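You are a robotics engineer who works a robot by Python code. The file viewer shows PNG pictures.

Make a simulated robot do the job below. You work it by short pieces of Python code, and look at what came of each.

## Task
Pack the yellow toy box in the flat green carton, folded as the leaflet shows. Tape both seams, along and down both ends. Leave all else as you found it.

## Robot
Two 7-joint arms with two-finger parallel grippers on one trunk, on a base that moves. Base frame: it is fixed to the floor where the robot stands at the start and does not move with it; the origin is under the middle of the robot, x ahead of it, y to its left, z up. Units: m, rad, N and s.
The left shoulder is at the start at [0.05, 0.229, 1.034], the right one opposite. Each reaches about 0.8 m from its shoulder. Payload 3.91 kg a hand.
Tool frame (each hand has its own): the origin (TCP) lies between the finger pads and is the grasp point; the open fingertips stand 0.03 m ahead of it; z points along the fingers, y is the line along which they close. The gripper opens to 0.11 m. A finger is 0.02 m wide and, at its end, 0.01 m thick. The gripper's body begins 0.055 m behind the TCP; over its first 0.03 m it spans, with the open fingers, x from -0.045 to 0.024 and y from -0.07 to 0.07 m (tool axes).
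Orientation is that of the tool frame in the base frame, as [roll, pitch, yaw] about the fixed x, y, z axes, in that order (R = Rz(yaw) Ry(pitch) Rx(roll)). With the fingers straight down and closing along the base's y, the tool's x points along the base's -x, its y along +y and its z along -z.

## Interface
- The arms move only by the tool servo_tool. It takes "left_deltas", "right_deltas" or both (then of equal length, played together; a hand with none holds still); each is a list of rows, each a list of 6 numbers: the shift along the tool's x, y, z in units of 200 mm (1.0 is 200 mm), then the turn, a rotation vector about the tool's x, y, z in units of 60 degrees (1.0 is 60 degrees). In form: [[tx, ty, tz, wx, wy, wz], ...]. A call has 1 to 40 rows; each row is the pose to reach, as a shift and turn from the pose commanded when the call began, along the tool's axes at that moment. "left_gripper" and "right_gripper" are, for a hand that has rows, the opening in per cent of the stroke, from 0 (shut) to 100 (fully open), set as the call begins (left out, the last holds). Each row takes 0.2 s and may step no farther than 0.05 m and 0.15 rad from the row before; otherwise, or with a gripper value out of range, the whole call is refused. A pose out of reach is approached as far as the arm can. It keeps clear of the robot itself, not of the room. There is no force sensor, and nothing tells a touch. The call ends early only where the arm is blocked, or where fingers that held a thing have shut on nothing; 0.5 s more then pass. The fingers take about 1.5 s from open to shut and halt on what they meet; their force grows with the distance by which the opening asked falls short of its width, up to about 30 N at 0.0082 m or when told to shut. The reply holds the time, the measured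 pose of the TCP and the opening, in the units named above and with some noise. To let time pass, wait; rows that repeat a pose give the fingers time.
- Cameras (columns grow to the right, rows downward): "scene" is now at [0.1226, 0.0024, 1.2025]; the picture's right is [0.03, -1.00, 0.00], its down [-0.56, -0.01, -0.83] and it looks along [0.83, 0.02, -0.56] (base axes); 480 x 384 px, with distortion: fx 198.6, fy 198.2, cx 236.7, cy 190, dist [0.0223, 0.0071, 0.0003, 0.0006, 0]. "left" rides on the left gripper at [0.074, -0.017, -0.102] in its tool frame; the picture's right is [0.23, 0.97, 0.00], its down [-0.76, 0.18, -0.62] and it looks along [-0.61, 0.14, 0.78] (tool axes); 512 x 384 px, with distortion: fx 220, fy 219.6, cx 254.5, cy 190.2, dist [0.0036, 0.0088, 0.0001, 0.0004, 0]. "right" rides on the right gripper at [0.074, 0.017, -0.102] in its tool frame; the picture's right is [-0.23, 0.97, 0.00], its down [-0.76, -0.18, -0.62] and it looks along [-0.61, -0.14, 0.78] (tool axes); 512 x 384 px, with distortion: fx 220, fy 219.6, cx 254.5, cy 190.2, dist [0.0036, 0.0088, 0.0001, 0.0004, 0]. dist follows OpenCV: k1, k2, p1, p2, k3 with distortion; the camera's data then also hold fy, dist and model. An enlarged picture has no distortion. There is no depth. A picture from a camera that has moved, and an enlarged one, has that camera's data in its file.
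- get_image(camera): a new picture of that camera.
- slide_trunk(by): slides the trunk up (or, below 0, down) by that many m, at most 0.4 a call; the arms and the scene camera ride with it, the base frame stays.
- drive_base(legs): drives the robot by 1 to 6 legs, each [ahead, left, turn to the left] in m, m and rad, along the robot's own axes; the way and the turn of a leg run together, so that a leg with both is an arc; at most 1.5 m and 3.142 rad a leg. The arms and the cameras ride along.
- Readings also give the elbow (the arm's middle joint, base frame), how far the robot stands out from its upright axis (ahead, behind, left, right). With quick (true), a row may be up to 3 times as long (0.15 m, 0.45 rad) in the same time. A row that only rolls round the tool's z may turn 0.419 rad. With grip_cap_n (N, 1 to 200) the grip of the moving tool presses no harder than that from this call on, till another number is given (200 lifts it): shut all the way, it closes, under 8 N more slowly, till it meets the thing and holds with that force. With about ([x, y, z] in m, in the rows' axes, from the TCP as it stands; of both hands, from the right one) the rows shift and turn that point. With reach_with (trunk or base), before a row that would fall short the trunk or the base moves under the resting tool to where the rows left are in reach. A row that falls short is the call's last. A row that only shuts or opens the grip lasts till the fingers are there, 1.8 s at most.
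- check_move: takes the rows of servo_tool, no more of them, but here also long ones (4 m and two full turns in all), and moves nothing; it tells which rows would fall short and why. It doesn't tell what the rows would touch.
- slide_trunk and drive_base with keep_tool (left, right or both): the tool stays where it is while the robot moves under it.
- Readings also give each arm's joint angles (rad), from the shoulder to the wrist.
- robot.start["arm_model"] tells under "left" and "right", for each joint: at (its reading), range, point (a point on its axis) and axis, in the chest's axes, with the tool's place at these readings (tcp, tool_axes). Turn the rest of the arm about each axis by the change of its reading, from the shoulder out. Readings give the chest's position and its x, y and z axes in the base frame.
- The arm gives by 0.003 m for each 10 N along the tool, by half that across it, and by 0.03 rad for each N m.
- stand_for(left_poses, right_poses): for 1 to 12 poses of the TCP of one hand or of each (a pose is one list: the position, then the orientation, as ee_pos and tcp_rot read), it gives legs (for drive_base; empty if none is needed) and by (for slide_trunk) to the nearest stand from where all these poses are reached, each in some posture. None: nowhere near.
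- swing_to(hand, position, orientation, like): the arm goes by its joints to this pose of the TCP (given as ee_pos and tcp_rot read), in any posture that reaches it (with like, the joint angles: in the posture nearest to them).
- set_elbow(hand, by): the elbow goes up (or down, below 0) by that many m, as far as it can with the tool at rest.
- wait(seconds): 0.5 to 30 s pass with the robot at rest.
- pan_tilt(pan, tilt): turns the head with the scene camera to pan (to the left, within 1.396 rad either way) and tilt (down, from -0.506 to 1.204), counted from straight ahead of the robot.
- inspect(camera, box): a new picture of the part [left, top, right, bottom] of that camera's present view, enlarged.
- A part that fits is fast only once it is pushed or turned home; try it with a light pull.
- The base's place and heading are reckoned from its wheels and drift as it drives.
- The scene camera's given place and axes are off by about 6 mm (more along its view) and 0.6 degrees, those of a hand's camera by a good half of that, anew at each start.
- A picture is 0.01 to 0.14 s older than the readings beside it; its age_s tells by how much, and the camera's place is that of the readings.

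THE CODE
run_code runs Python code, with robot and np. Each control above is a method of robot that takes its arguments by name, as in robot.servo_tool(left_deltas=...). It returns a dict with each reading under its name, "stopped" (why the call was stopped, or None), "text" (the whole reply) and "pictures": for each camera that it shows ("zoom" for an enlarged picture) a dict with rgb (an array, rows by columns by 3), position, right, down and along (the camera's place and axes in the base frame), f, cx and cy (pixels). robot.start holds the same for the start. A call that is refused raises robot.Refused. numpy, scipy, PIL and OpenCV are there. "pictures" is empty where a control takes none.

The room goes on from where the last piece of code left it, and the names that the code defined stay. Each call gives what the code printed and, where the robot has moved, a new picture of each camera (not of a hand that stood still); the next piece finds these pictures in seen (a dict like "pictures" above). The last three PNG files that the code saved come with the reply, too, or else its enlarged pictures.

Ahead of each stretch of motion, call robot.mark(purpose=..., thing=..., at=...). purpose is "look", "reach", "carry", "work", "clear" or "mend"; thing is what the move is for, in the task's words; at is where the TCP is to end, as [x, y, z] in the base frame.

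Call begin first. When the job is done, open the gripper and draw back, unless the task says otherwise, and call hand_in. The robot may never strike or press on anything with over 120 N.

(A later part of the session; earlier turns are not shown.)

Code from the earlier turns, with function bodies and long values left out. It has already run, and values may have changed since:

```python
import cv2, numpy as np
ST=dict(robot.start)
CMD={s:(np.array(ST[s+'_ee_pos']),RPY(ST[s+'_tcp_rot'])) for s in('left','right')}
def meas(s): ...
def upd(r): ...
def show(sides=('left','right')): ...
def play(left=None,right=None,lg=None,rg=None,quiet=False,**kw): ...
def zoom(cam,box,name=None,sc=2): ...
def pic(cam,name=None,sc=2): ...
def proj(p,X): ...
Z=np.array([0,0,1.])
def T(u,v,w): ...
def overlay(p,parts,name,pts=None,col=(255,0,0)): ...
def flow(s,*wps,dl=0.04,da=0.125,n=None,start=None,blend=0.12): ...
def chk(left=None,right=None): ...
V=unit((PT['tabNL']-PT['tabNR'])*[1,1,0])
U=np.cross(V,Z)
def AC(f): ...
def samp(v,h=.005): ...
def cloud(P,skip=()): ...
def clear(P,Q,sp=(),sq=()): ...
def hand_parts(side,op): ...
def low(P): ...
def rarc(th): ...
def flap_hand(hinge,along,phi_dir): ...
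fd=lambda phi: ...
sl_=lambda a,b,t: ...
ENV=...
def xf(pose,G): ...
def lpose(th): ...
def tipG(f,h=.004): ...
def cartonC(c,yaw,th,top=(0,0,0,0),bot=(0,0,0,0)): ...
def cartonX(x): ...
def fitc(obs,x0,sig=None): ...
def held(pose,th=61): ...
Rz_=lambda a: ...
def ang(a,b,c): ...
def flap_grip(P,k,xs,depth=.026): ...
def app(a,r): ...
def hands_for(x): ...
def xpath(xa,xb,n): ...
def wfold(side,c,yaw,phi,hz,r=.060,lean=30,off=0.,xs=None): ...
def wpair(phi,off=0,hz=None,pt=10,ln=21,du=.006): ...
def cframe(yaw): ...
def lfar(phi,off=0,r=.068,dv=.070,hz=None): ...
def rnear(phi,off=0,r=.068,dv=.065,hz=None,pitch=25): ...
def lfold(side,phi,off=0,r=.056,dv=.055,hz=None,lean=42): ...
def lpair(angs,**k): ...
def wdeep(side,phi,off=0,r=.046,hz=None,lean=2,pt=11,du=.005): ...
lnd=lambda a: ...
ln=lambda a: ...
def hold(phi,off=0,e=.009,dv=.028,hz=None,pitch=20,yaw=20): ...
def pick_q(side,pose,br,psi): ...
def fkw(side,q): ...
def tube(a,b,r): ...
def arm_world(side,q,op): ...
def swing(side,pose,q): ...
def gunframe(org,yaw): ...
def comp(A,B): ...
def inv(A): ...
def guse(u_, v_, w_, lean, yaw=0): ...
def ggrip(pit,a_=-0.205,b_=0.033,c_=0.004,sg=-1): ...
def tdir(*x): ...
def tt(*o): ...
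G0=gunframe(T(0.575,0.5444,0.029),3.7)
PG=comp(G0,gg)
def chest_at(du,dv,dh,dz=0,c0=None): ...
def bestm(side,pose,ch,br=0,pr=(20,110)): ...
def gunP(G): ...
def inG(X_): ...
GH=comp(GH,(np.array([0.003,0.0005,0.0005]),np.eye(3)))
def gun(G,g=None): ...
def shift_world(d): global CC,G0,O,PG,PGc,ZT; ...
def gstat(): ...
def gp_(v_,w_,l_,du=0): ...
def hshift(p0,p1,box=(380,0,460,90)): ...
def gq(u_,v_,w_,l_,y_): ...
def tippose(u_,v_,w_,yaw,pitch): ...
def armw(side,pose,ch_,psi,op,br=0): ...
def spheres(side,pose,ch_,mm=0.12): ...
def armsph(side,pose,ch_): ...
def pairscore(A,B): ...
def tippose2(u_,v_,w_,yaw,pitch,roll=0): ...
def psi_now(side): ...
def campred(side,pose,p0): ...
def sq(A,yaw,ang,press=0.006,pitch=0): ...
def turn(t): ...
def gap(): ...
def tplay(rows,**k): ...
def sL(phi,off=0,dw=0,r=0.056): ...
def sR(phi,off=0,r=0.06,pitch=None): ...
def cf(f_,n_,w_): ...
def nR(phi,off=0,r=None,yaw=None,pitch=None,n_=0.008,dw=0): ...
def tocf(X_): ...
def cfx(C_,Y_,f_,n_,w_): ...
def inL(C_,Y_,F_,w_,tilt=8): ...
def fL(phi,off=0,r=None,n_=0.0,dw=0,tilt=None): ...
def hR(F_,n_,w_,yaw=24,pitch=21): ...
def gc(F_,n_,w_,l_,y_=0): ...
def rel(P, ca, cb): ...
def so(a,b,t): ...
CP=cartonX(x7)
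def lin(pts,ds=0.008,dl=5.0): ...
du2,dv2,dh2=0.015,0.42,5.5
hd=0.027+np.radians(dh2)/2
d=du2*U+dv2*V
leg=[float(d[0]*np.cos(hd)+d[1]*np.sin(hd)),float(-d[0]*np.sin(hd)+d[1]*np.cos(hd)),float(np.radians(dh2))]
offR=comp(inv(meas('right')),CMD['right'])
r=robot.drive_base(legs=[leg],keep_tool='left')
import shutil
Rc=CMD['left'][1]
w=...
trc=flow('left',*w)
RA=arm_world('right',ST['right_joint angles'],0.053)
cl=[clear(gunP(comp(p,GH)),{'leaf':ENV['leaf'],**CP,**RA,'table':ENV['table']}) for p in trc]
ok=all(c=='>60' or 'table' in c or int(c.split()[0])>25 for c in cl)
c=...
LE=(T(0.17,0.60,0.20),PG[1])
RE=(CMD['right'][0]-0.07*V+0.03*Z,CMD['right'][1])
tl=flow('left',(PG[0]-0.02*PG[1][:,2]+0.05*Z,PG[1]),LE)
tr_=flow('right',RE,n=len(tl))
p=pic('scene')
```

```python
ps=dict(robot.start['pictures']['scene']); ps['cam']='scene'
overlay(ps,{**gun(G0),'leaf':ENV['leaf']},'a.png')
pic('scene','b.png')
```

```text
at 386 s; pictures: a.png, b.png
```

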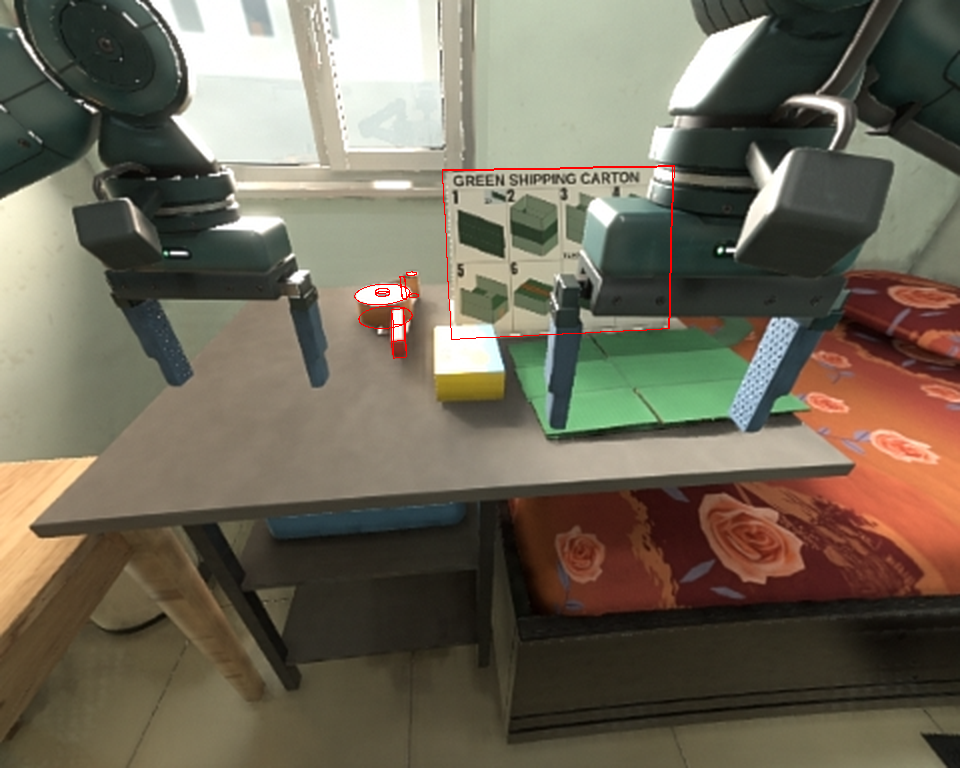

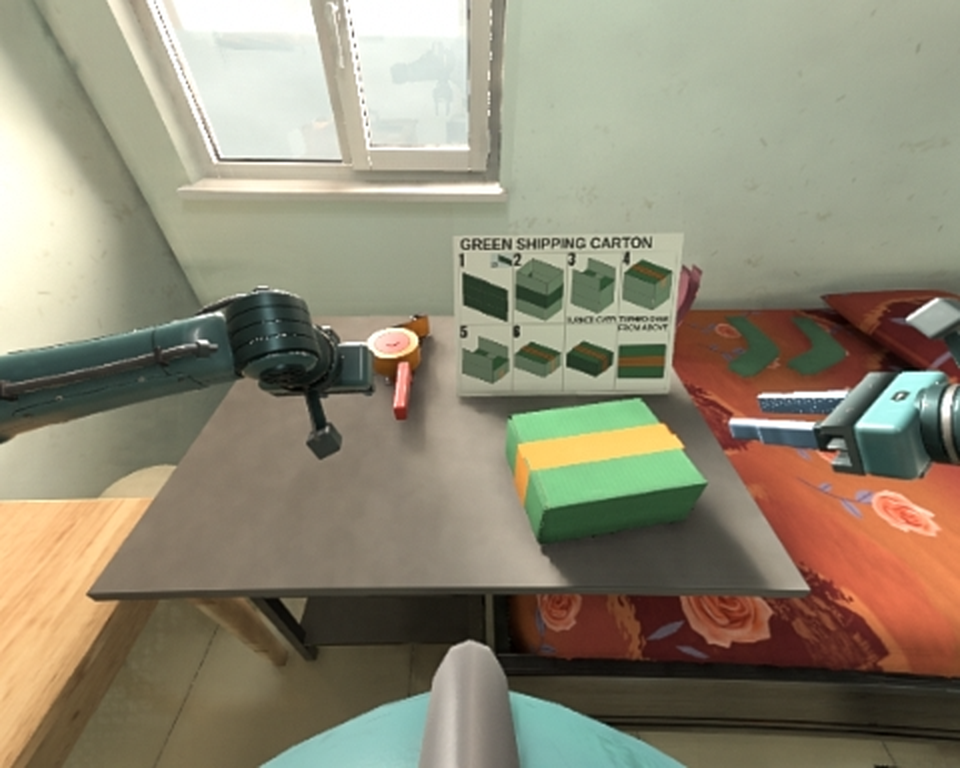

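Request:
hand_in()

```text
Handed in.
```

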